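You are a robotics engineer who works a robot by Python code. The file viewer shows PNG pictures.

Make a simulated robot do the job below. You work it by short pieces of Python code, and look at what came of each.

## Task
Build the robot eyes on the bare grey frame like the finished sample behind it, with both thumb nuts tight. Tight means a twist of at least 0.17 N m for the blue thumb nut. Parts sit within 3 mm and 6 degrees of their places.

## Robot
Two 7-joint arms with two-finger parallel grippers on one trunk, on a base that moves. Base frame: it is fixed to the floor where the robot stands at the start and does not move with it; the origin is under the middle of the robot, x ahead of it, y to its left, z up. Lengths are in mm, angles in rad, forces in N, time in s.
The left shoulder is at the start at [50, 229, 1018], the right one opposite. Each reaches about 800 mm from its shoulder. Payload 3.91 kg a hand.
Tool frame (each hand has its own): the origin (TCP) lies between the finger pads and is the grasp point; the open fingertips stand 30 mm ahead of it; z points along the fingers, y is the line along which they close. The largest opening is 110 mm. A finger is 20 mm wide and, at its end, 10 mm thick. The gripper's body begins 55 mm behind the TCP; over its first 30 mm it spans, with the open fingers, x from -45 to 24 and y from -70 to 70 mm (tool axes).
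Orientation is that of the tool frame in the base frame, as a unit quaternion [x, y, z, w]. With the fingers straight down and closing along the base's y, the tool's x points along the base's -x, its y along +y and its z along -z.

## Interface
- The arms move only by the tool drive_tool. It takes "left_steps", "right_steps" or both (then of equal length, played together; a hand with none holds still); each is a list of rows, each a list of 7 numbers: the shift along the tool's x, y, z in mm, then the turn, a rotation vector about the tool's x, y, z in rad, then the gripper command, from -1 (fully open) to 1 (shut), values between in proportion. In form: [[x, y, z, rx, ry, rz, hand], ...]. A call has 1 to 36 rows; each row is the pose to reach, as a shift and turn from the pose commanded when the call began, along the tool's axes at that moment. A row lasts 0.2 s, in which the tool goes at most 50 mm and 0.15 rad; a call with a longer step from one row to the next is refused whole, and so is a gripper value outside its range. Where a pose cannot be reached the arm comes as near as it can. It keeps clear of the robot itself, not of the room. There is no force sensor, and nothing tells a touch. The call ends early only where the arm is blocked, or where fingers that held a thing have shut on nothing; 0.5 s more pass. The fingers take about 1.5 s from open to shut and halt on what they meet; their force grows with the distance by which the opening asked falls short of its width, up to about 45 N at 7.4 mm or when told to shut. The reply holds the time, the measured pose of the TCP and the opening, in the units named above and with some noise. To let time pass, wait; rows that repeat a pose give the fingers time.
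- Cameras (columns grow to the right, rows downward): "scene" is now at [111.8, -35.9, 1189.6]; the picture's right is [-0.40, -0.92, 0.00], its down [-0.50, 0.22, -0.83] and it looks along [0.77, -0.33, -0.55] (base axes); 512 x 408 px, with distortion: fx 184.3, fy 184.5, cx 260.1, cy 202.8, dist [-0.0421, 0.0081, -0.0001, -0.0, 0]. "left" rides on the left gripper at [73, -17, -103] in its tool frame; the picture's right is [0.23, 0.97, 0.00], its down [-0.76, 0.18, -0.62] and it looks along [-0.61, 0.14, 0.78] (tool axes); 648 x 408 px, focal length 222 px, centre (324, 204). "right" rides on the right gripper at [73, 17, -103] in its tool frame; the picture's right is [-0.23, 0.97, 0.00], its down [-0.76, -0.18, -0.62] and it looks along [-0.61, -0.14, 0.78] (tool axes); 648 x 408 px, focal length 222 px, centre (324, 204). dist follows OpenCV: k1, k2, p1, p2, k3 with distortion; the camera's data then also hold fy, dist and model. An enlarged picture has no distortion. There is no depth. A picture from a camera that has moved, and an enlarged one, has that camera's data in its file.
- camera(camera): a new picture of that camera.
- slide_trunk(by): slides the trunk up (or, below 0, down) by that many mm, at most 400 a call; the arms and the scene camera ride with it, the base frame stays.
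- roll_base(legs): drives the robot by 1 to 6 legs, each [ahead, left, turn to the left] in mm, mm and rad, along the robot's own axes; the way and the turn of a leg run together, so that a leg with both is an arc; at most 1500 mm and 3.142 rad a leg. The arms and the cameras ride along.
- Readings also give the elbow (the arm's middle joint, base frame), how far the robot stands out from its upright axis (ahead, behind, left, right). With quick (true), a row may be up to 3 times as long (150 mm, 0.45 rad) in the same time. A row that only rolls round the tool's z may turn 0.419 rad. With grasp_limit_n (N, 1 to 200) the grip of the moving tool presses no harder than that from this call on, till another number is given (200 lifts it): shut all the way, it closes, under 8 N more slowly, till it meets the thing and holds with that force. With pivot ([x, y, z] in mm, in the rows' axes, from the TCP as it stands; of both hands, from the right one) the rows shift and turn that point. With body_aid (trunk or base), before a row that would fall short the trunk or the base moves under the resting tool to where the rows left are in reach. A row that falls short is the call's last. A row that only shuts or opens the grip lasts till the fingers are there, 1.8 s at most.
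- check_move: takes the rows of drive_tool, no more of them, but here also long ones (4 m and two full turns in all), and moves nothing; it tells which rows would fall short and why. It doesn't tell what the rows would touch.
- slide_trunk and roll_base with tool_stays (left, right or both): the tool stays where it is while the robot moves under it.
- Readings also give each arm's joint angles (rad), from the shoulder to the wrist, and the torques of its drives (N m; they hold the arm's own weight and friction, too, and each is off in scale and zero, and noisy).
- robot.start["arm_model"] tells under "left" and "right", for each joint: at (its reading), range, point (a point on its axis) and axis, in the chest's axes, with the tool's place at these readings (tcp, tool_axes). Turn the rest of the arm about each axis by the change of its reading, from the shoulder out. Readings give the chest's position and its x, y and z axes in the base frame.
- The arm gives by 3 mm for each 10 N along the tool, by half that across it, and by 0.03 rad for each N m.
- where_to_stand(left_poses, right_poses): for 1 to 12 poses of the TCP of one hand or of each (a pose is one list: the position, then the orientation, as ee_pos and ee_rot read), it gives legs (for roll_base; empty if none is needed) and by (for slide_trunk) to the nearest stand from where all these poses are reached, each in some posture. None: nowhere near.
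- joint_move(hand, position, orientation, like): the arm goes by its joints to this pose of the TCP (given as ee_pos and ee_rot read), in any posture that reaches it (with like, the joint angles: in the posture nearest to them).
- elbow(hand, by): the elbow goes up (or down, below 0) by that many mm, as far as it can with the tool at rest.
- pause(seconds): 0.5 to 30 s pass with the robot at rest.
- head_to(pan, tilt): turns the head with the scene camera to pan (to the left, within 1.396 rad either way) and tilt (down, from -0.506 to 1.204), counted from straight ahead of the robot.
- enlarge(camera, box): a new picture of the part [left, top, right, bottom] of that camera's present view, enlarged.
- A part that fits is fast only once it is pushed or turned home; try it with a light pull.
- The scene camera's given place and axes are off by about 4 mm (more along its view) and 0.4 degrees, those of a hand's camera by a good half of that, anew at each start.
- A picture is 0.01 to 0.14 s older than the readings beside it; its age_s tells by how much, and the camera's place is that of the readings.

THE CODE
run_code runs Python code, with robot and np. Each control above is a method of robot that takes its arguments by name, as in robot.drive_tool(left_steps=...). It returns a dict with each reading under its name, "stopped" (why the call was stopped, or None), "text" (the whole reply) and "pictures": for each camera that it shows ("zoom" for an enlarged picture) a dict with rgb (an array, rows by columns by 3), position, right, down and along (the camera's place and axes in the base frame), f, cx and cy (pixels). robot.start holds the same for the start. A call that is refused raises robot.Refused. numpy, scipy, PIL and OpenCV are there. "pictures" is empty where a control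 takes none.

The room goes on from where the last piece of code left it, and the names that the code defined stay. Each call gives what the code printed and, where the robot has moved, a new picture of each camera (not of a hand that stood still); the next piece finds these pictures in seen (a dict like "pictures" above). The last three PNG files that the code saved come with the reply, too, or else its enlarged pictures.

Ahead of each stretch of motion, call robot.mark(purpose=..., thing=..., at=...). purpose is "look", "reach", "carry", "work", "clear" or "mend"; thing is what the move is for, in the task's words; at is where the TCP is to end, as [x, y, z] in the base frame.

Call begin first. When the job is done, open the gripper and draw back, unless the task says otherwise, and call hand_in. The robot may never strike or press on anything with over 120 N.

Request:
begin()

```text
The code runs in /workdir/runs/start0.
t: 0.0
left_ee_pos: [523.5, 199.3, 926.8]
left_ee_rot: [0.0, 1.0, 0.0, -0.001]
left_grip_width: 110.2
left_joint angles: [1.438, 0.576, -1.037, 1.447, 1.388, -2.011, 0.801]
left_joint torques: [11.48, -0.63, 4.78, -0.59, 0.02, -0.04, -0.19]
left_elbow: [318.8, 383.1, 991.6]
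right_ee_pos: [329.2, -124.9, 923.6]
right_ee_rot: [0.0, 1.0, 0.0, 0.0]
right_grip_width: 110.0
right_joint angles: [1.401, 0.623, -1.028, 2.197, 1.724, -2.009, 1.573]
right_joint torques: [12.14, -0.14, 5.42, -0.53, 0.08, -0.05, 0.07]
right_elbow: [309.7, -396.4, 985.1]
trunk travel left (down, up): [-238.0, 265.0]
robot x, y, heading: [3.0, -2.2, 0.001]
stands out: [571.0, 295.0, 457.0, 466.0]
chest position: [-0.8, 0.1, 1017.8]
chest axes: [[1.0, 0.0, 0.0], [0.0, 1.0, 0.0], [0.0, 0.0, 1.0]]
head pan, tilt: [-0.412, 0.583]
at 0 s; pictures: scene, right, left
```

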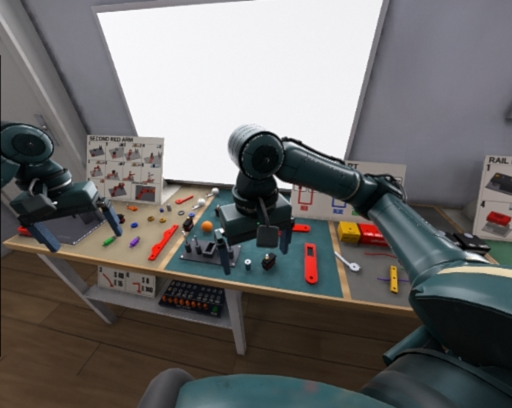

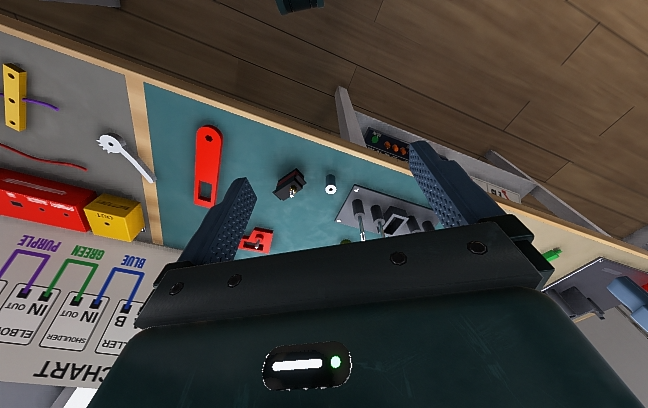

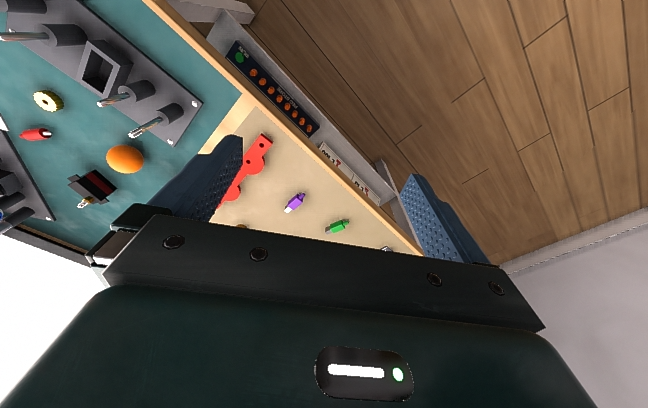

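```python
print(robot.start.keys())
print(robot.start['text'])
print(robot.start['arm_model'])
from PIL import Image
def sv(p,name): Image.fromarray(p['rgb']).save(name)
r=robot.enlarge(camera='scene',box=[160,170,330,305])
print(r['pictures']['zoom']['rgb'].shape,{k:v for k,v in r['pictures']['zoom'].items() if k!='rgb'})
r=robot.enlarge(camera='scene',box=[170,180,255,248])
r=robot.enlarge(camera='scene',box=[170,218,255,286])
```

```text
dict_keys(['stopped', 'text', 't', 'left_ee_pos', 'left_ee_rot', 'left_grip_width', 'left_joint angles', 'left_joint torques', 'left_elbow', 'right_ee_pos', 'right_ee_rot', 'right_grip_width', 'right_joint angles', 'right_joint torques', 'right_elbow', 'trunk travel left (down, up)', 'robot x, y, heading', 'stands out', 'chest position', 'chest axes', 'head pan, tilt', 'pictures', 'arm_model'])
t: 0.0
left_ee_pos: [523.5, 199.3, 926.8]
left_ee_rot: [0.0, 1.0, 0.0, -0.001]
left_grip_width: 110.2
left_joint angles: [1.438, 0.576, -1.037, 1.447, 1.388, -2.011, 0.801]
left_joint torques: [11.48, -0.63, 4.78, -0.59, 0.02, -0.04, -0.19]
left_elbow: [318.8, 383.1, 991.6]
right_ee_pos: [329.2, -124.9, 923.6]
right_ee_rot: [0.0, 1.0, 0.0, 0.0]
right_grip_width: 110.0
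right_joint angles: [1.401, 0.623, -1.028, 2.197, 1.724, -2.009, 1.573]
right_joint torques: [12.14, -0.14, 5.42, -0.53, 0.08, -0.05, 0.07]
right_elbow: [309.7, -396.4, 985.1]
trunk travel left (down, up): [-238.0, 265.0]
robot x, y, heading: [3.0, -2.2, 0.001]
stands out: [571.0, 295.0, 457.0, 466.0]
chest position: [-0.8, 0.1, 1017.8]
chest axes: [[1.0, 0.0, 0.0], [0.0, 1.0, 0.0], [0.0, 0.0, 1.0]]
head pan, tilt: [-0.412, 0.583]
{'left': {'at': [1.4385, 0.57509, -1.03725, 1.44635, 1.38771, -2.0101, 0.80023], 'range': [[-1.15192, 2.96706], [-0.40143, 2.56563], [-2.56563, 2.56563], [0.03491, 2.51327], [-2.86234, 2.86234], [-2.00713, 2.00713], [-3.00197, 3.00197]], 'point': [[50.0, 164.6, 0.0], [50.0, 229.0, 0.0], [127.4, 279.6, -10.3], [318.5, 383.2, -25.5], [394.2, 333.4, 12.1], [522.8, 201.0, 98.8], [522.8, 201.0, 43.8]], 'axis': [[0.0, -1.0, 0.0], [0.1319, 0.0, 0.9913], [-0.8318, -0.544, 0.1107], [0.1607, -0.4268, -0.89], [-0.6305, 0.6493, -0.4252], [-0.7174, -0.6966, 0.0001], [0.0001, 0.0, 1.0]], 'slides': [False, False, False, False, False, False, False], 'tcp': [522.8, 201.0, -91.2], 'tool_axes': [[-1.0, -0.0002, 0.0001], [-0.0002, 1.0, 0.0], [-0.0001, 0.0, -1.0]]}, 'right': {'at': [1.4015, 0.62291, -1.02782, 2.19807, 1.72456, -2.00922, 1.57167], 'range': [[-1.15192, 2.96706], [-0.40143, 2.56563], [-2.56563, 2.56563], [0.03491, 2.51327], [-2.86234, 2.86234], [-2.00713, 2.00713], [-3.00197, 3.00197]], 'point': [[50.0, -164.6, 0.0], [50.0, -229.0, 0.0], [124.5, -283.3, -12.7], [309.8, -396.0, -33.9], [329.5, -310.3, 9.6], [329.3, -125.6, 96.2], [329.3, -125.6, 41.2]], 'axis': [[0.0, -1.0, 0.0], [-0.1685, 0.0, -0.9857], [0.8005, -0.5834, -0.1369], [-0.1529, -0.4197, 0.8947], [-0.0007, 0.9054, 0.4246], [1.0, 0.0008, 0.0], [0.0, 0.0, -1.0]], 'slides': [False, False, False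, False, False, False, False], 'tcp': [329.3, -125.6, -93.8], 'tool_axes': [[-1.0, 0.0001, 0.0], [0.0001, 1.0, 0.0], [0.0, 0.0, -1.0]]}}
(410, 512, 3) {'position': array([ 111.8,  -35.9, 1189.6]), 'right': array([-0.3996, -0.9167,  0.    ]), 'down': array([-0.5046,  0.22  , -0.8348]), 'along': array([ 0.7653, -0.3336, -0.5505]), 'f': 543.1, 'cx': 302.1, 'cy': 99.7, 'age_s': 0.018}
at 0 s; pictures: 002_zoom.png, 003_zoom.png, 004_zoom.png
```

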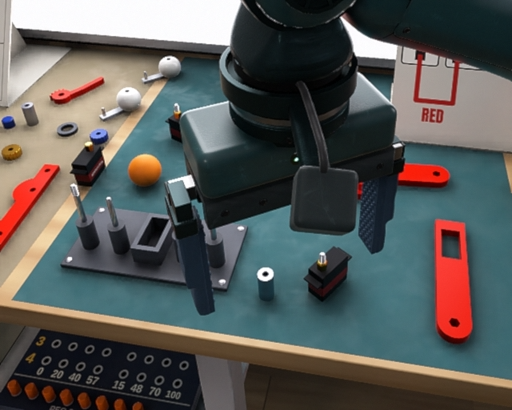

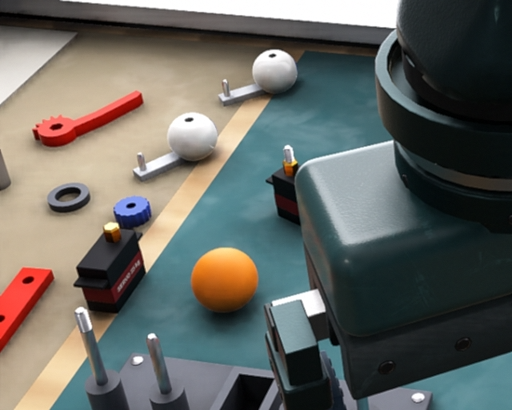

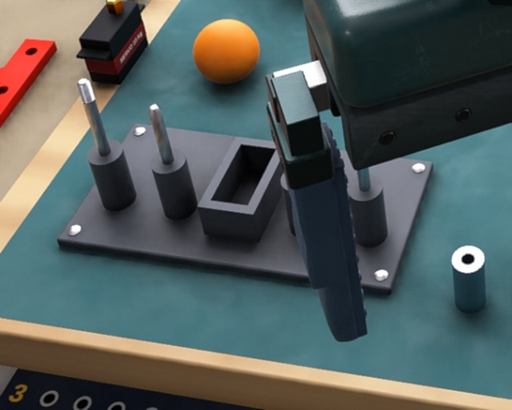

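```python
r=robot.enlarge(camera='left',box=[0,0,260,260])
r=robot.enlarge(camera='right',box=[220,140,460,280])
r=robot.enlarge(camera='scene',box=[70,125,200,280])
```

```text
at 0 s; pictures: 005_zoom.png, 006_zoom.png, 007_zoom.png
```

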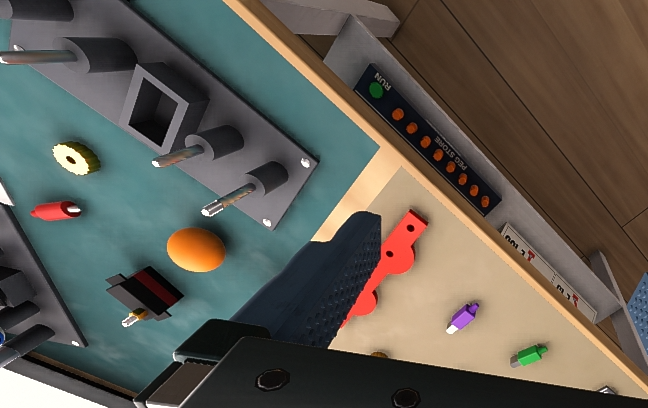

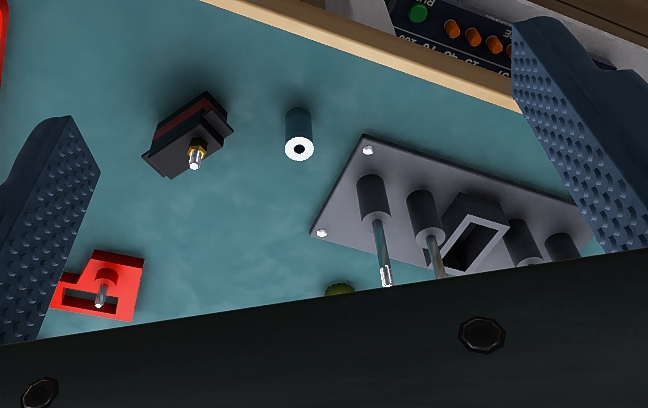

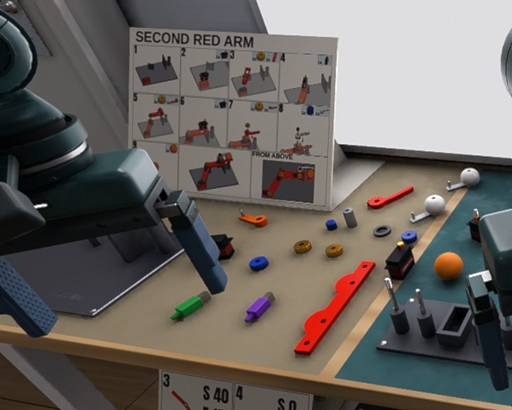

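```python
import cv2, pickle
from scipy.spatial.transform import Rotation as R
np.set_printoptions(precision=2,suppress=True,linewidth=160)
def ray(p,u,v):
    if 'dist' in p and p['dist'] is not None:
        K=np.array([[p['f'],0,p['cx']],[0,p.get('fy',p['f']),p['cy']],[0,0,1.]])
        x,y=cv2.undistortPoints(np.array([[[u,v]]],float),K,np.array(p['dist'],float))[0,0]
    else:
        x,y=(u-p['cx'])/p['f'],(v-p['cy'])/p['f']
    d=np.array(p['along'])+x*np.array(p['right'])+y*np.array(p['down'])
    return np.array(p['position'],float),d/np.linalg.norm(d)
def onz(p,u,v,z):
    o,d=ray(p,u,v); return o+d*(z-o[2])/d[2]
def tri(*obs):
    A=np.zeros((3,3));b=np.zeros(3);rs=[]
    for p,u,v in obs:
        o,d=ray(p,u,v);M=np.eye(3)-np.outer(d,d);A+=M;b+=M@o;rs.append((o,M))
    X=np.linalg.solve(A,b)
    return X,[round(float(np.linalg.norm(M@(X-o))),2) for o,M in rs]
def proj(p,X):
    d=np.array(X,float)-np.array(p['position'])
    z=d@np.array(p['along'])
    return np.stack([p['cx']+p['f']*(d@np.array(p['right']))/z,p['cy']+p['f']*(d@np.array(p['down']))/z],-1)
def zoom(cam,box):
    return robot.enlarge(camera=cam,box=[int(round(b)) for b in box])['pictures']['zoom']
def show(p,name,s=2,crop=None):
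    im=p['rgb'] if isinstance(p,dict) else p
    if crop is not None: im=im[crop[1]:crop[3],crop[0]:crop[2]]
    Image.fromarray(cv2.resize(im,None,fx=s,fy=s,interpolation=cv2.INTER_CUBIC)).save(name)
s1=zoom('scene',[170,218,255,286]); l1=zoom('left',[0,0,260,260]); r1=zoom('right',[220,140,460,280])
print({k:v for k,v in robot.start['pictures']['scene'].items() if k!='rgb'})
print({k:v for k,v in l1.items() if k!='rgb'})
print(tri((s1,75,230),(l1,305,162)))
print(tri((s1,139,131),(l1,267,223)))
print(tri((s1,380,275),(r1,368,150)))
print(tri((s1,418,167),(r1,321,233),(l1,18,48)))
```

```text
{'position': array([ 111.8,  -35.9, 1189.6]), 'right': array([-0.4 , -0.92,  0.  ]), 'down': array([-0.5 ,  0.22, -0.83]), 'along': array([ 0.77, -0.33, -0.55]), 'f': 184.3, 'cx': 260.1, 'cy': 202.8, 'fy': 184.5, 'dist': array([-0.04,  0.01, -0.  , -0.  ,  0.  ]), 'model': 'radial', 'age_s': 0.018}
{'position': array([ 449.6,  184.4, 1028.9]), 'right': array([-0.23,  0.97, -0.  ]), 'down': array([0.76, 0.18, 0.62]), 'along': array([ 0.61,  0.14, -0.78]), 'f': 348.0, 'cx': 508.4, 'cy': 320.1, 'age_s': 0.018}
(array([563.89,  38.06, 728.76]), [3.83, 3.83])
(array([627.08,  -2.11, 727.94]), [3.44, 3.44])
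(array([ 469.47, -104.04,  734.14]), [1.45, 1.45])
(array([ 531.79, -143.62,  729.55]), [4.15, 1.18, 4.42])
at 0 s; pictures: 008_zoom.png, 009_zoom.png, 010_zoom.png
```

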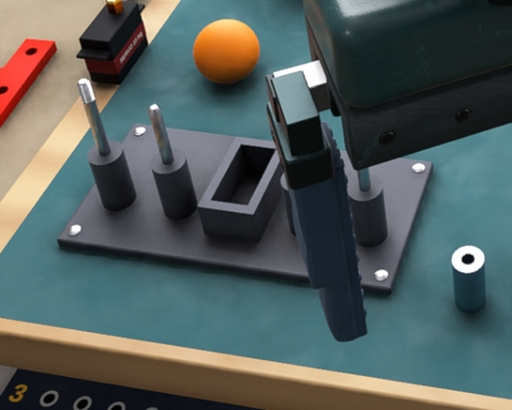

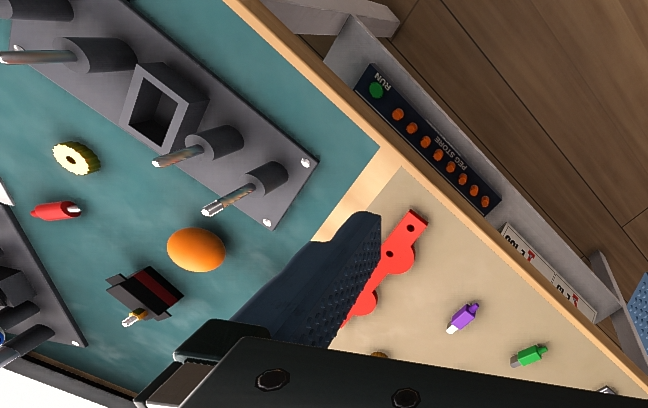

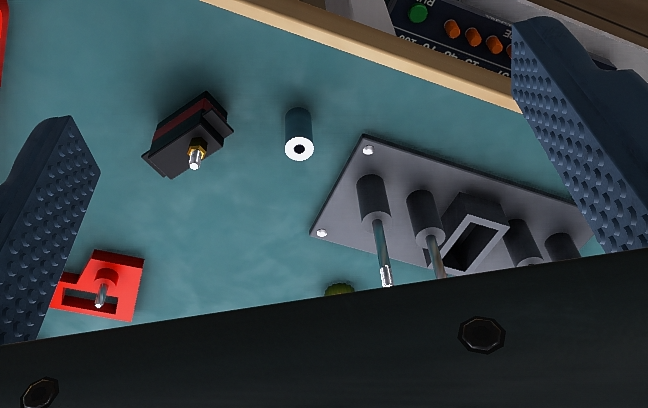

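```python
def projd(p,X):
    d=np.array(X,float)-np.array(p['position'])
    z=d@np.array(p['along']); x=(d@np.array(p['right']))/z; y=(d@np.array(p['down']))/z
    if p.get('dist') is not None:
        k1,k2,p1,p2,k3=p['dist']; r2=x*x+y*y; s=1+k1*r2+k2*r2*r2+k3*r2**3
        x,y=x*s+2*p1*x*y+p2*(r2+2*x*x),y*s+p1*(r2+2*y*y)+2*p2*x*y
    u=p['cx']+p['f']*x; v=p['cy']+p.get('fy',p['f'])*y
    u=np.where(z>0,u,-1e4)
    return np.stack([u,v],-1)
def ortho(p,z,xr,yr,s=1.0,grid=100):
    xs=np.arange(xr[1],xr[0],-1/s); ys=np.arange(yr[1],yr[0],-1/s)
    Y,X=np.meshgrid(ys,xs); P=np.stack([X,Y,np.full_like(X,z)],-1)
    uv=projd(p,P).astype(np.float32)
    im=cv2.remap(p['rgb'],uv[...,0],uv[...,1],cv2.INTER_CUBIC)
    for x in range(int(np.ceil(xr[0]/grid))*grid,int(xr[1]),grid):
        r=int((xr[1]-x)*s); cv2.line(im,(0,r),(im.shape[1],r),(255,255,0),1); cv2.putText(im,str(x),(2,r-2),0,0.4,(255,255,0))
    for y in range(int(np.ceil(yr[0]/grid))*grid,int(yr[1]),grid):
        c=int((yr[1]-y)*s); cv2.line(im,(c,0),(c,im.shape[0]),(255,255,0),1); cv2.putText(im,str(y),(c+2,12),0,0.4,(255,255,0))
    return im
sc=robot.camera(camera='scene')['pictures']['scene']
Image.fromarray(ortho(sc,722,(-100,1200),(-900,700),0.7)).save('map.png')
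show(sc,'sc.png',2.5)
```

```text
at 0 s; pictures: map.png, sc.png
```

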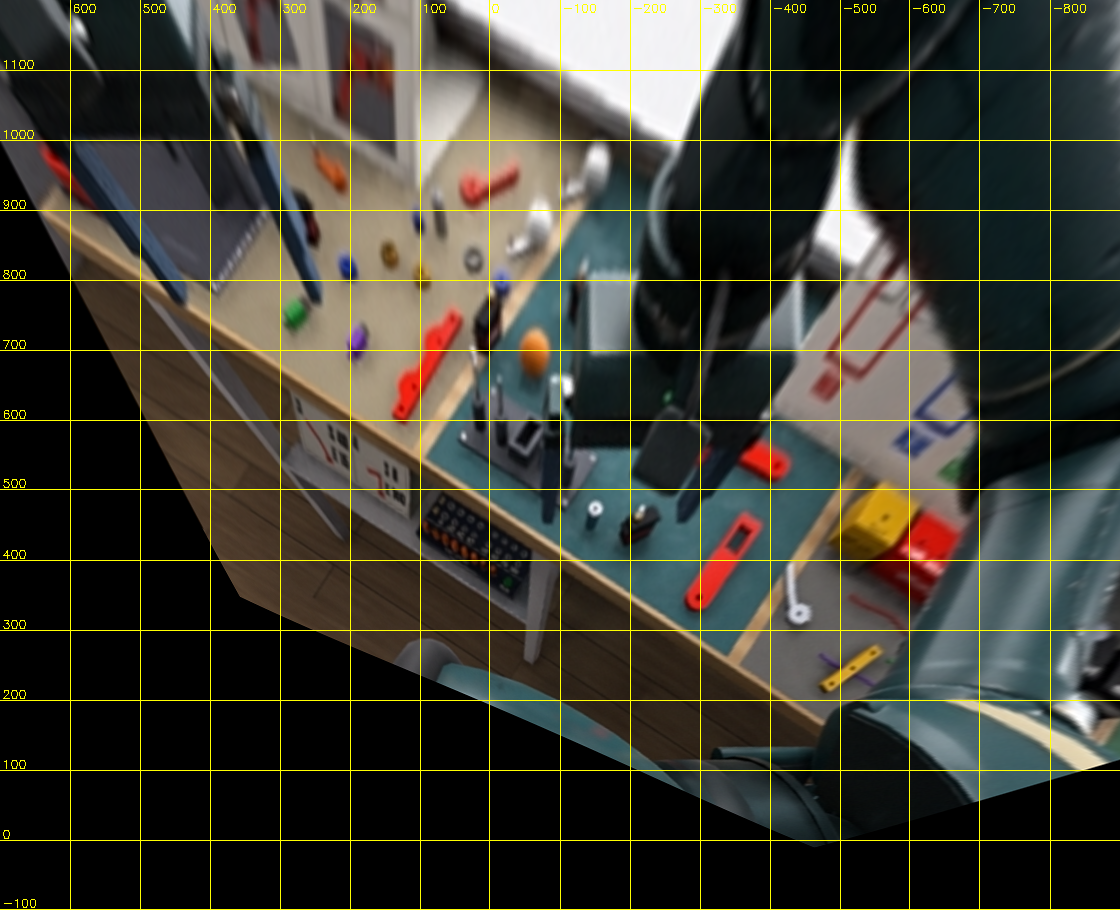

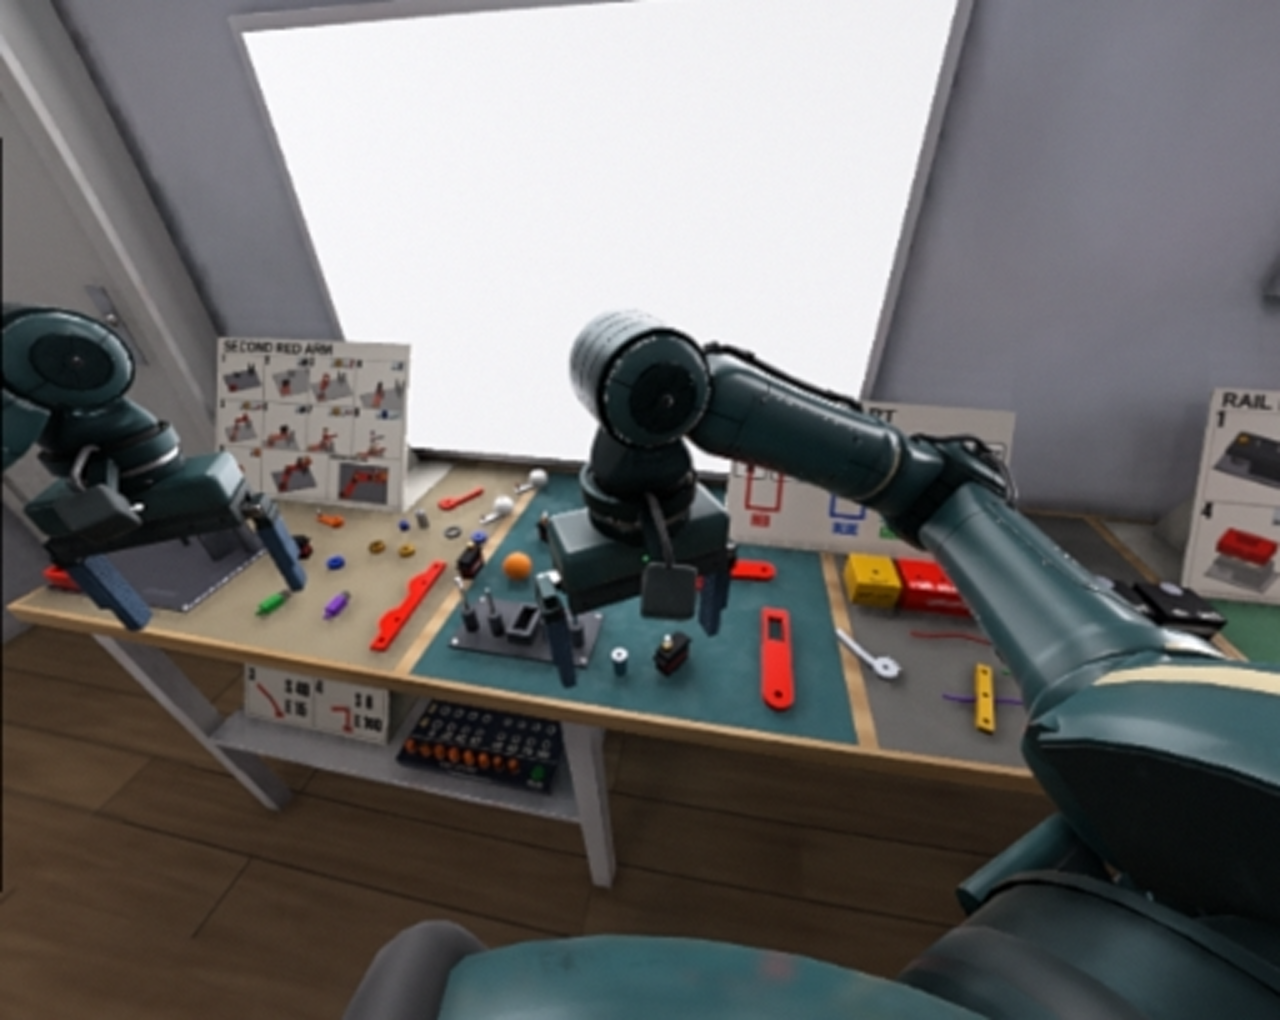

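```python
TH=-0.59
U=np.array([np.cos(TH),np.sin(TH),0]);V=np.array([-np.sin(TH),np.cos(TH),0]);Z=np.array([0,0,1.])
def uv(P): P=np.array(P,float); return np.array([P@U,P@V,P[2]])
def xyz(u,v,z): return u*U+v*V+z*Z
rr=robot.start['pictures']['right']; ll=robot.start['pictures']['left']
print('leg foot',uv(onz(sc,241,354,0)),uv(onz(sc,110,322,0)))
print('leg foot r',uv(onz(rr,342,88,0)),uv(onz(rr,490,152,0)))
print('edge',uv(onz(sc,160,275,722)),uv(onz(sc,400,310,722)),uv(onz(sc,5,243,722)))
print('sample screw',uv(onz(l1,75,343,729)))
for z in (200,300,400):
    print(z,[onz(sc,a,b,z) for a,b in [(256,374),(172,368),(140,405),(360,392)]])
z1=zoom('scene',[100,270,400,408])
z2=zoom('right',[230,0,420,130])
```

```text
leg foot [441.93 194.59   0.  ] [ 441.3  1012.94    0.  ]
leg foot r [434.17 192.92   0.  ] [438.58 997.79   0.  ]
edge [381.43 378.51 722.  ] [ 395.26 -271.18  722.  ] [ 387.62 1017.45  722.  ]
sample screw [826.11 259.45 729.  ]
200 [array([ 324.76, -110.34,  200.  ]), array([480.59, 207.25, 200.  ]), array([410.79, 322.97, 200.  ]), array([ 109.63, -458.32,  200.  ])]
300 [array([ 303.24, -102.81,  300.  ]), array([443.32, 182.68, 300.  ]), array([380.58, 286.7 , 300.  ]), array([ 109.85, -415.63,  300.  ])]
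400 [array([281.72, -95.29, 400.  ]), array([406.06, 158.11, 400.  ]), array([350.36, 250.44, 400.  ]), array([ 110.07, -372.95,  400.  ])]
at 0 s; pictures: 012_zoom.png, 013_zoom.png
```

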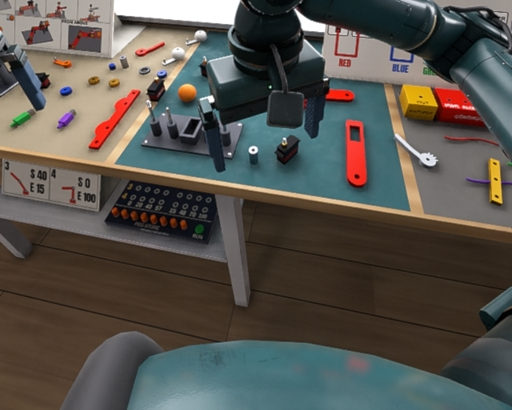

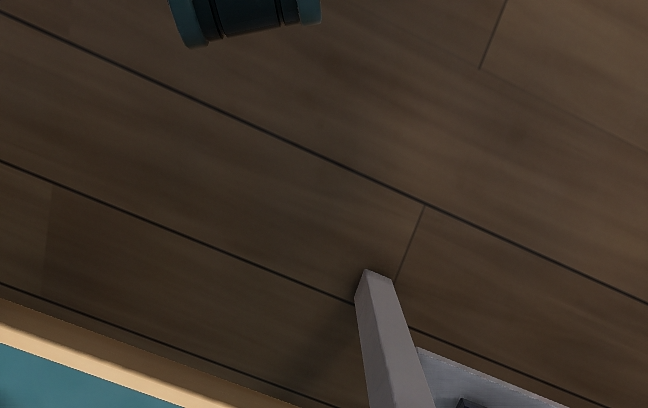

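```python
def Rdown(yaw=0,tilt=0):
    # yaw: heading of -tool_x in base frame; tilt: fingers lean forward (away from the camera side)
    return R.from_euler('z',yaw)*R.from_euler('y',-tilt)*R.from_quat([0,1,0,0])
def pose(p,r): return [float(x) for x in p]+[float(x) for x in r.as_quat()]
for z in (0,100,200,300): print(z,onz(rr,285,13,z),onz(rr,323,7,z))
print(Rdown(TH,0.3).as_matrix())
for tilt in (0,0.4,0.7):
    r=robot.where_to_stand(left_poses=[pose(xyz(830,400,755),Rdown(TH,tilt)),pose(xyz(484,290,790),Rdown(TH,tilt))],right_poses=[pose(xyz(486,73,755),Rdown(TH)),pose(xyz(484,261,790),Rdown(TH))])
    print(tilt,r['text'])
```

```text
0 [ 188.6  -233.48    0.  ] [ 203.67 -100.07    0.  ]
100 [ 195.3  -221.26  100.  ] [ 208.89 -100.85  100.  ]
200 [ 201.99 -209.04  200.  ] [ 214.12 -101.64  200.  ]
300 [ 208.69 -196.82  300.  ] [ 219.35 -102.42  300.  ]
[[-0.79  0.56  0.25]
 [ 0.53  0.83 -0.16]
 [-0.3   0.   -0.96]]
0 legs: None
by: None
0.4 legs: [[225.0, 150.0, 0.0], [0.0, 0.0, -1.047]]
by: -200.0
0.7 legs: [[225.0, 150.0, 0.0], [0.0, 0.0, -1.047]]
by: 100.0
at 0 s; pictures: scene
```

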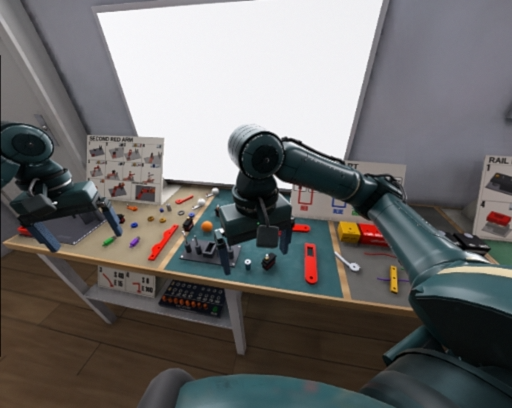

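```python
T0={}
for nm,cam,box in [('a','scene',[100,205,185,273]),('b','scene',[150,175,235,243]),('c','scene',[170,218,255,286]),('d','scene',[235,218,320,286]),
                   ('l1','left',[0,0,108,68]),('l2','left',[60,30,222,132]),('l3','left',[0,75,108,143]),('l4','left',[0,140,162,242]),
                   ('r1','right',[255,150,363,218]),('r2','right',[330,180,438,248]),('r3','right',[200,200,308,268])]:
    T0[nm]=zoom(cam,box)
show(T0['b'],'a.png',2);show(T0['l3'],'b.png',1.5);show(T0['l4'],'c.png',1.5)
```

```text
at 0 s; pictures: a.png, b.png, c.png
```

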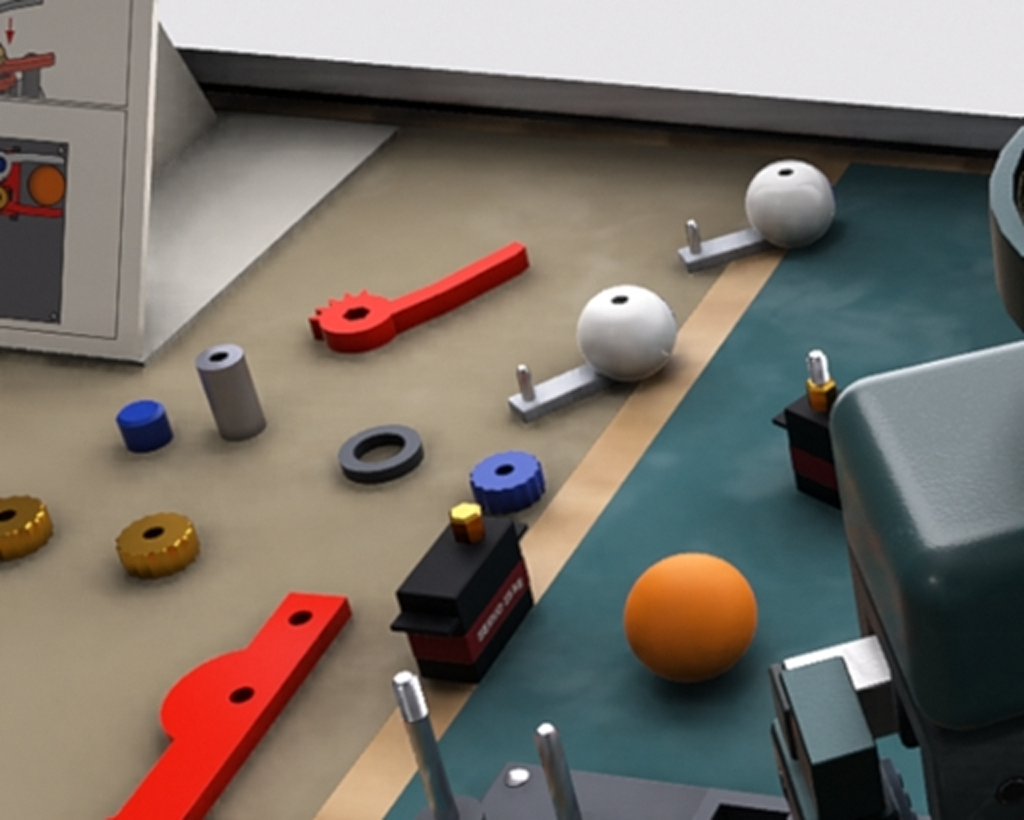

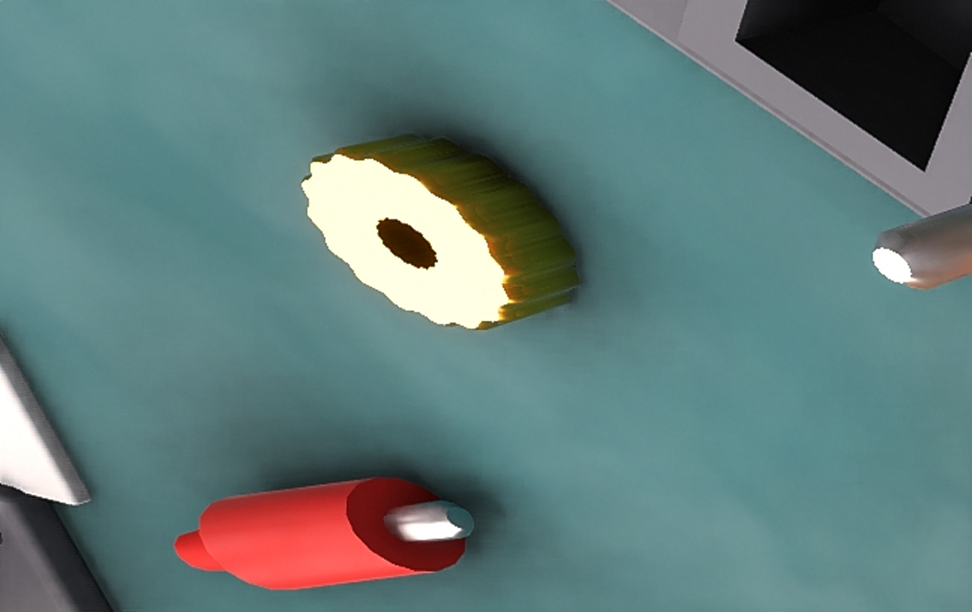

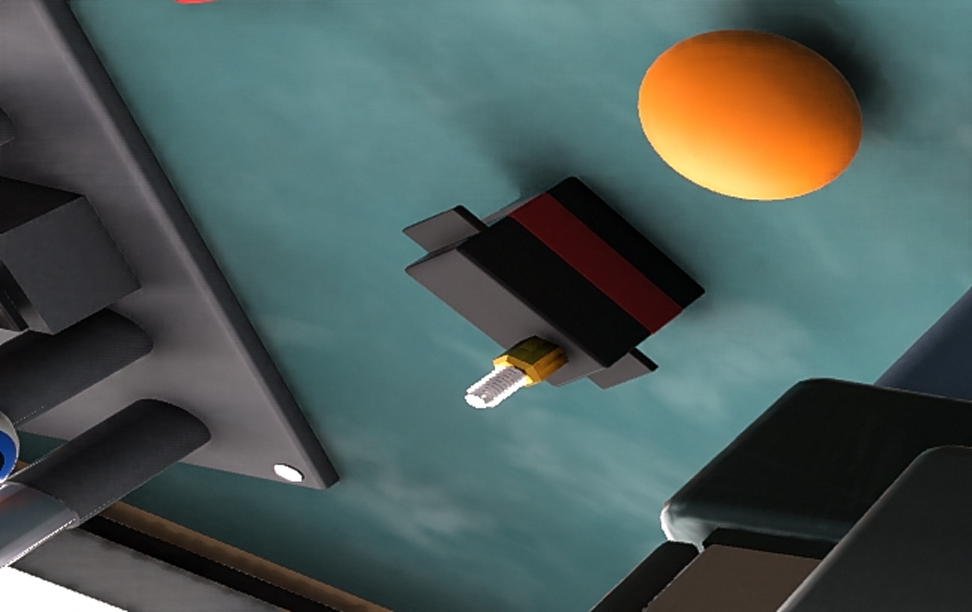

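```python
def arc(dx,dy,th):
    if abs(th)<1e-6: return [dx,dy,0.0]
    M=np.array([[np.sin(th)/th,-(1-np.cos(th))/th],[(1-np.cos(th))/th,np.sin(th)/th]])
    a,l=np.linalg.solve(M,[dx,dy]); return [float(a),float(l),float(th)]
tg=xyz(145,240,0)
robot.mark(purpose='reach',thing='stand in front of the bare grey frame',at=[float(x) for x in xyz(474,115,924)])
r=robot.roll_base(legs=[arc(tg[0],tg[1],TH)])
print(r['text'])
r=robot.head_to(pan=0.0,tilt=0.85)
print(r['text'])
```

```text
t: 6.6
left_ee_pos: [781.3, 15.9, 925.4]
left_ee_rot: [0.264, 0.964, 0.0, 0.0]
left_grip_width: 110.2
left_joint angles: [1.438, 0.576, -1.037, 1.447, 1.388, -2.011, 0.801]
left_joint torques: [11.81, -0.2, 4.8, -0.61, 0.05, 0.02, -0.18]
left_elbow: [699.7, 275.6, 991.9]
right_ee_pos: [447.7, -165.9, 924.3]
right_ee_rot: [0.264, 0.965, 0.001, 0.0]
right_grip_width: 110.0
right_joint angles: [1.401, 0.623, -1.028, 2.197, 1.724, -2.009, 1.573]
right_joint torques: [11.95, -0.03, 5.43, -1.0, 0.03, -0.04, 0.05]
right_elbow: [293.0, -390.6, 982.6]
trunk travel left (down, up): [-238.0, 265.0]
robot x, y, heading: [227.1, 108.7, -0.535]
stands out: [571.0, 295.0, 457.0, 466.0]
chest position: [227.9, 110.9, 1016.9]
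chest axes: [[0.8605, -0.5094, 0.0], [0.5094, 0.8605, 0.0], [0.0, 0.0, 1.0]]
head pan, tilt: [-0.412, 0.583]
stopped in leg 1: the robot was blocked (the scanner: something stands in the base's way); the commanded pose is now the measured one
t: 7.9
left_ee_pos: [781.3, 15.9, 925.4]
left_ee_rot: [0.264, 0.964, 0.0, 0.0]
left_grip_width: 110.2
left_joint angles: [1.438, 0.576, -1.037, 1.447, 1.388, -2.011, 0.801]
left_joint torques: [11.56, -0.28, 4.83, -0.69, 0.01, -0.05, -0.13]
left_elbow: [699.7, 275.6, 991.9]
right_ee_pos: [447.7, -165.9, 924.3]
right_ee_rot: [0.264, 0.965, 0.001, 0.0]
right_grip_width: 110.0
right_joint angles: [1.401, 0.623, -1.028, 2.197, 1.724, -2.009, 1.573]
right_joint torques: [12.09, 0.18, 5.29, -0.47, 0.11, -0.03, 0.04]
right_elbow: [293.0, -390.6, 982.6]
trunk travel left (down, up): [-238.0, 265.0]
robot x, y, heading: [227.1, 108.7, -0.535]
stands out: [571.0, 295.0, 457.0, 466.0]
chest position: [227.9, 110.9, 1016.9]
chest axes: [[0.8605, -0.5094, 0.0], [0.5094, 0.8605, 0.0], [0.0, 0.0, 1.0]]
head pan, tilt: [-0.002, 0.85]
at 8 s; pictures: scene, right, left
```

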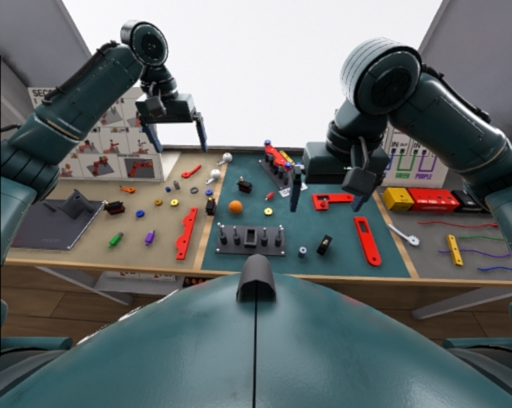

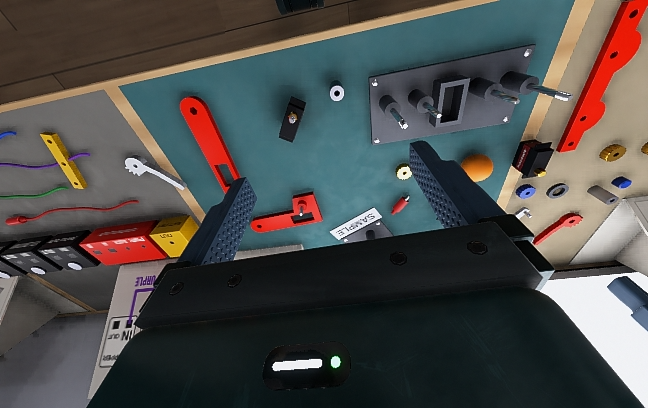

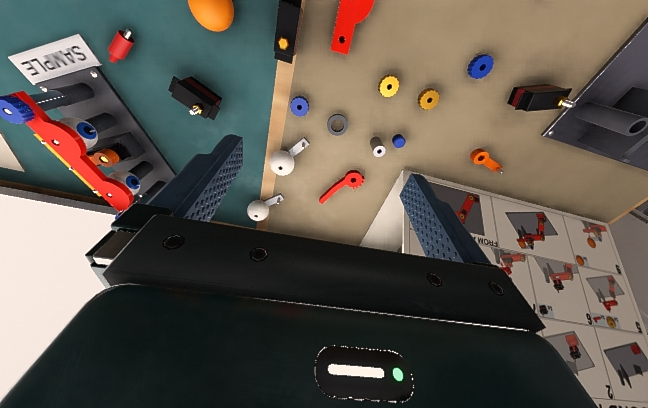

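```python
T1={}
T1['s']=zoom('scene',[240,135,325,203])
T1['ls']=zoom('left',[0,60,190,220])
T1['all']=zoom('scene',[160,130,400,290])
show(T1['s'],'a.png',2.2);show(T1['ls'],'b.png',2);show(T1['all'],'c.png',2.2)
```

```text
at 8 s; pictures: a.png, b.png, c.png
```

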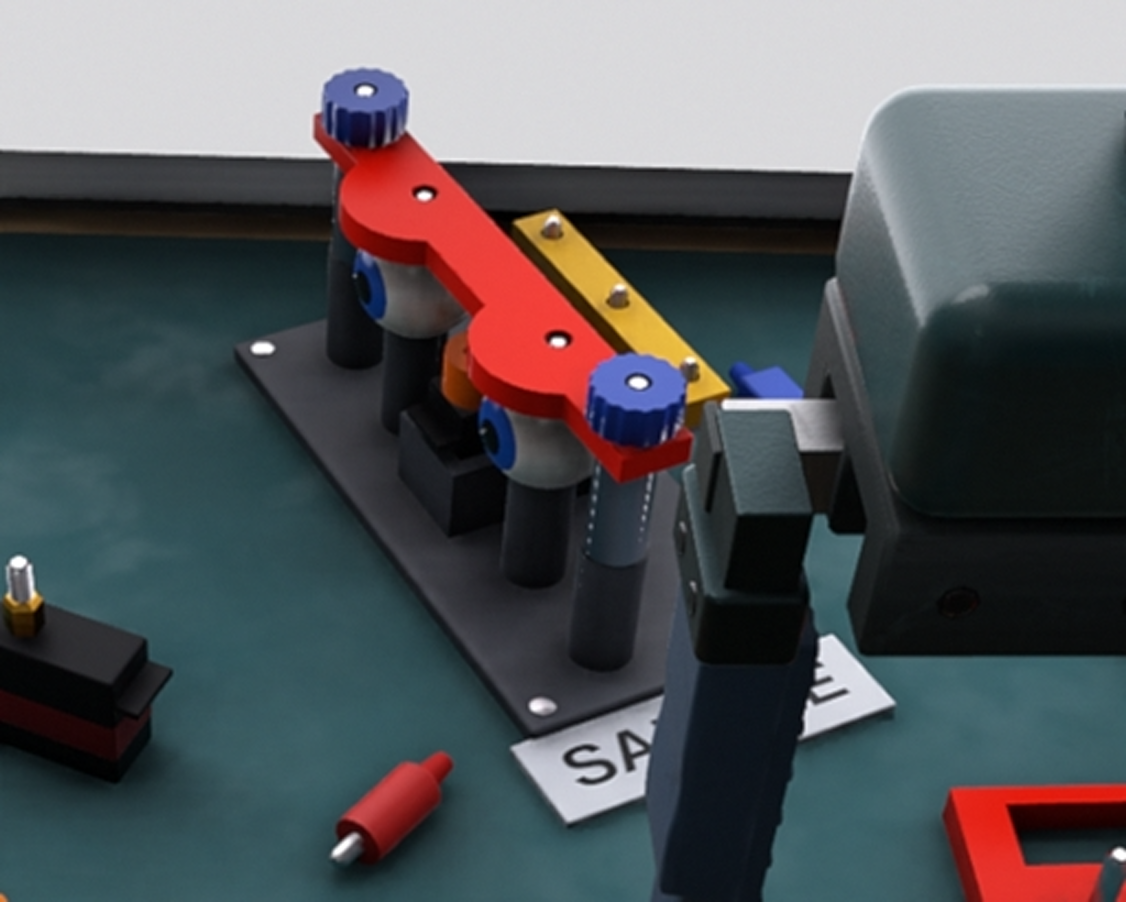

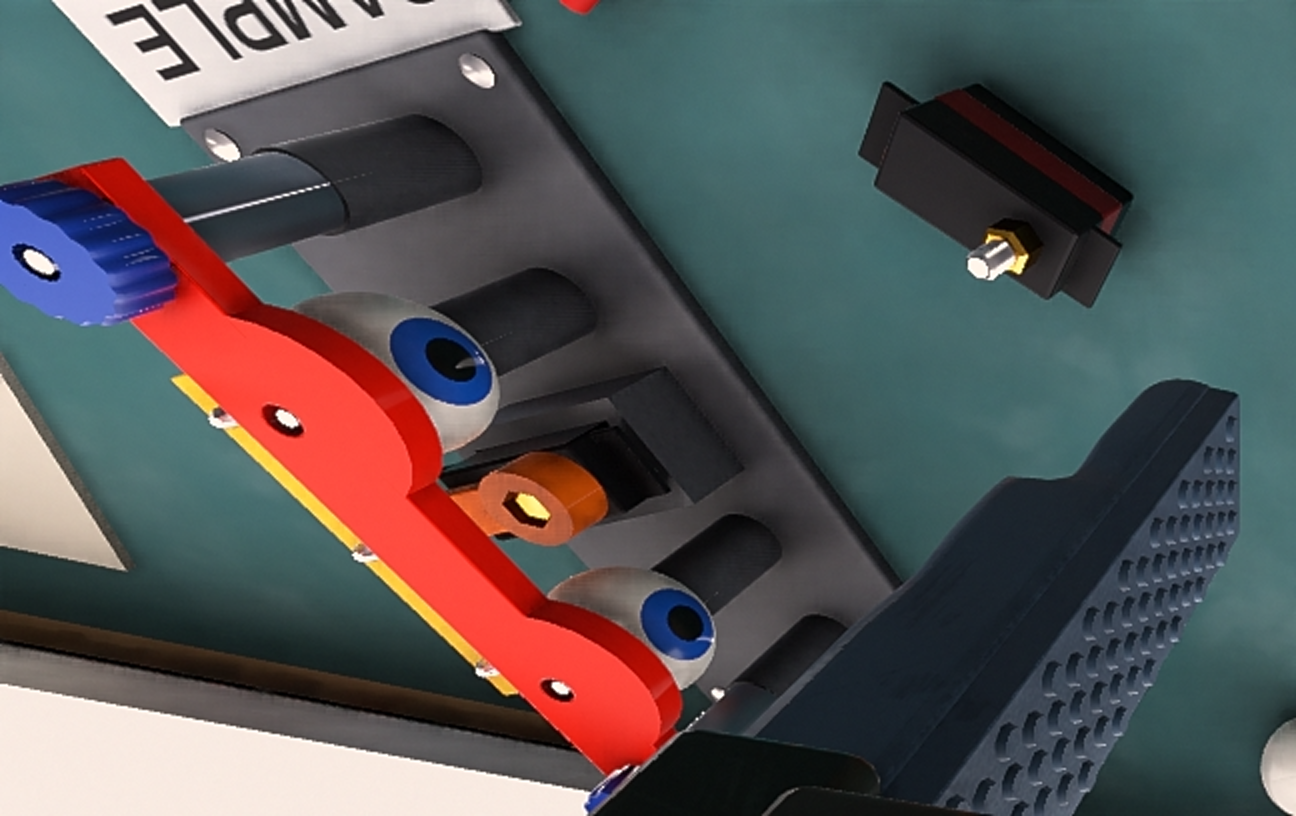

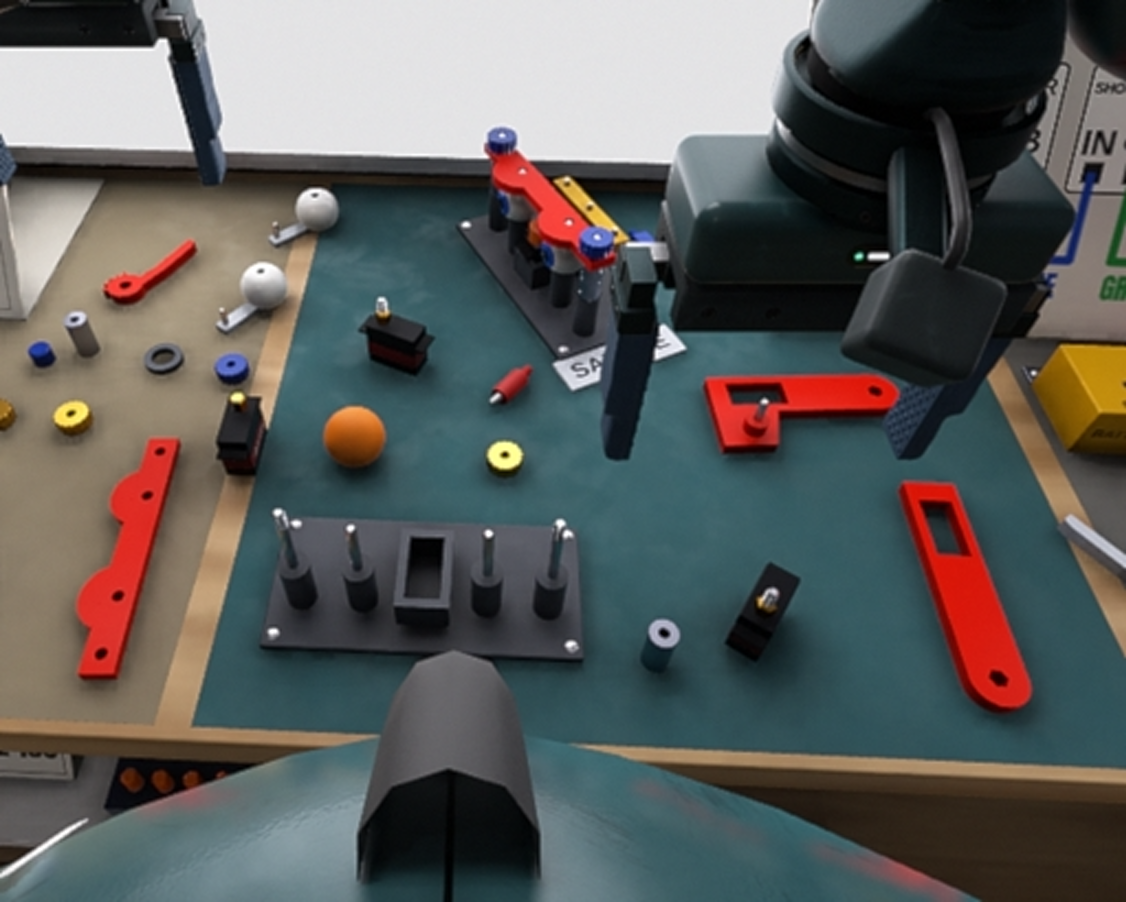

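```python
T1['lA']=zoom('left',[230,0,420,120])
T1['lB']=zoom('left',[400,40,590,180])
T1['lC']=zoom('left',[230,110,420,230])
show(T1['lA'],'a.png',1.8);show(T1['lB'],'b.png',1.8);show(T1['lC'],'c.png',1.8)
```

```text
at 8 s; pictures: a.png, b.png, c.png
```

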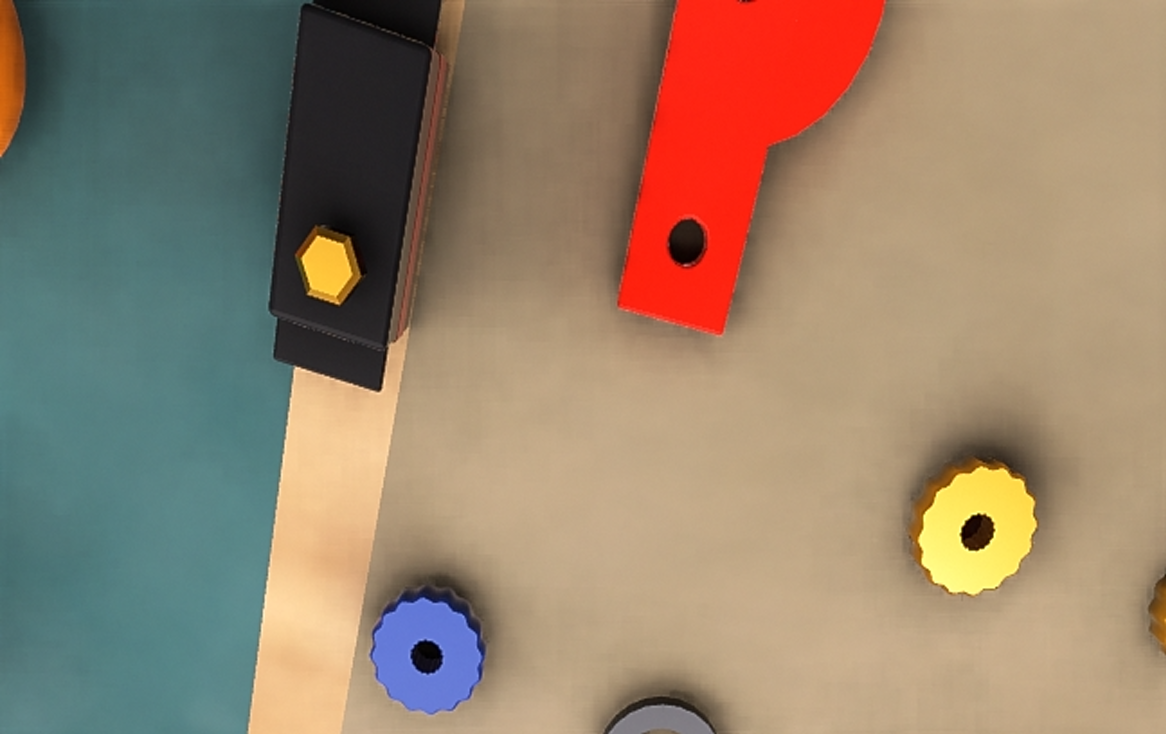

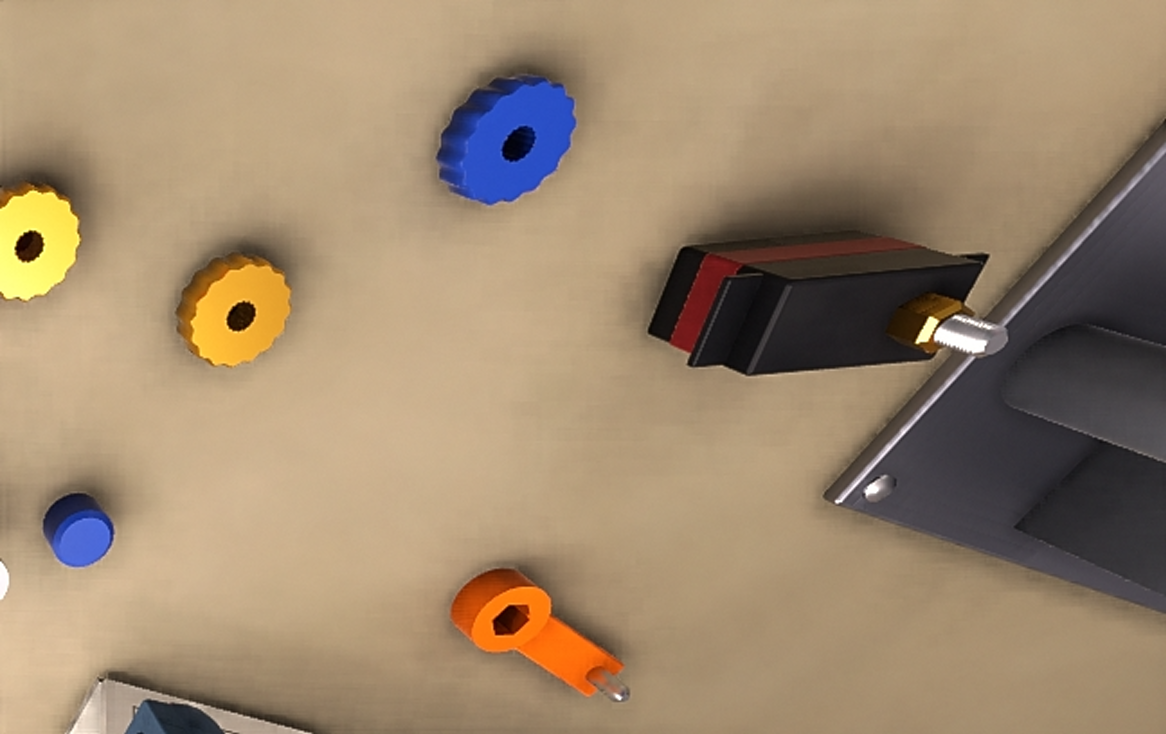

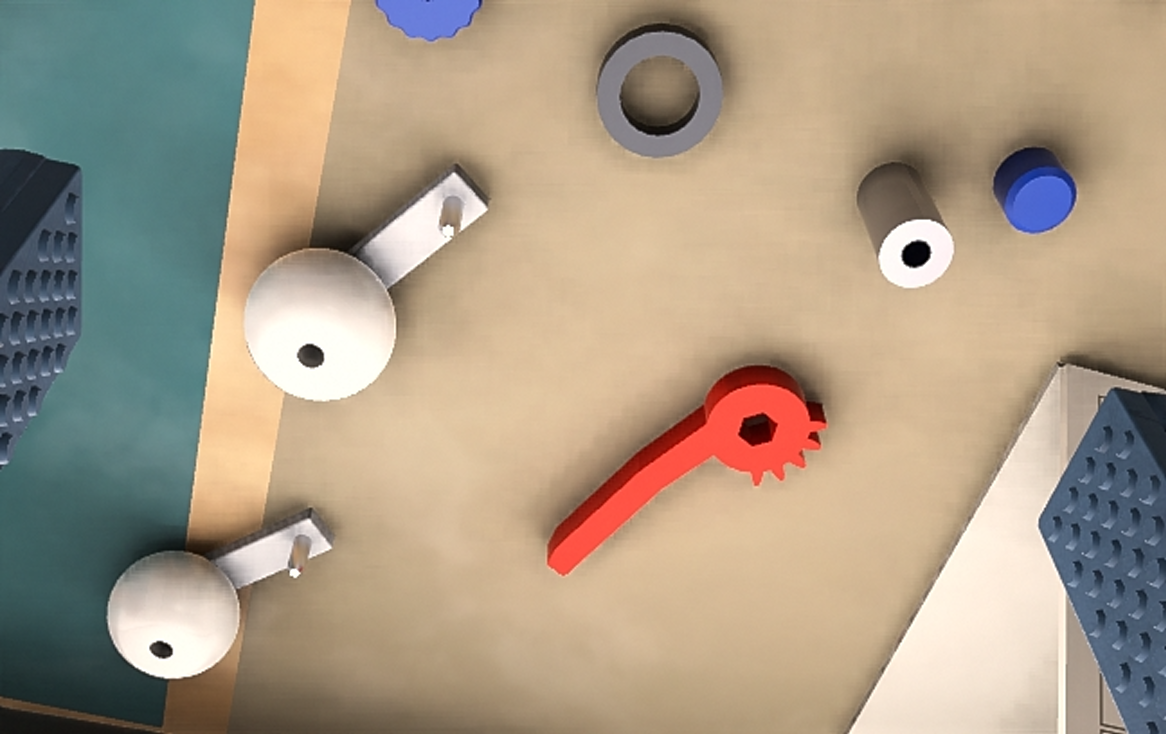

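```python
T1['sL']=zoom('scene',[0,150,200,290])
T1['sR']=zoom('scene',[370,170,512,290])
T1['rY']=zoom('right',[0,110,160,230])
show(T1['sL'],'a.png',2.2);show(T1['sR'],'b.png',2.2);show(T1['rY'],'c.png',1.8)
```

```text
at 8 s; pictures: a.png, b.png, c.png
```

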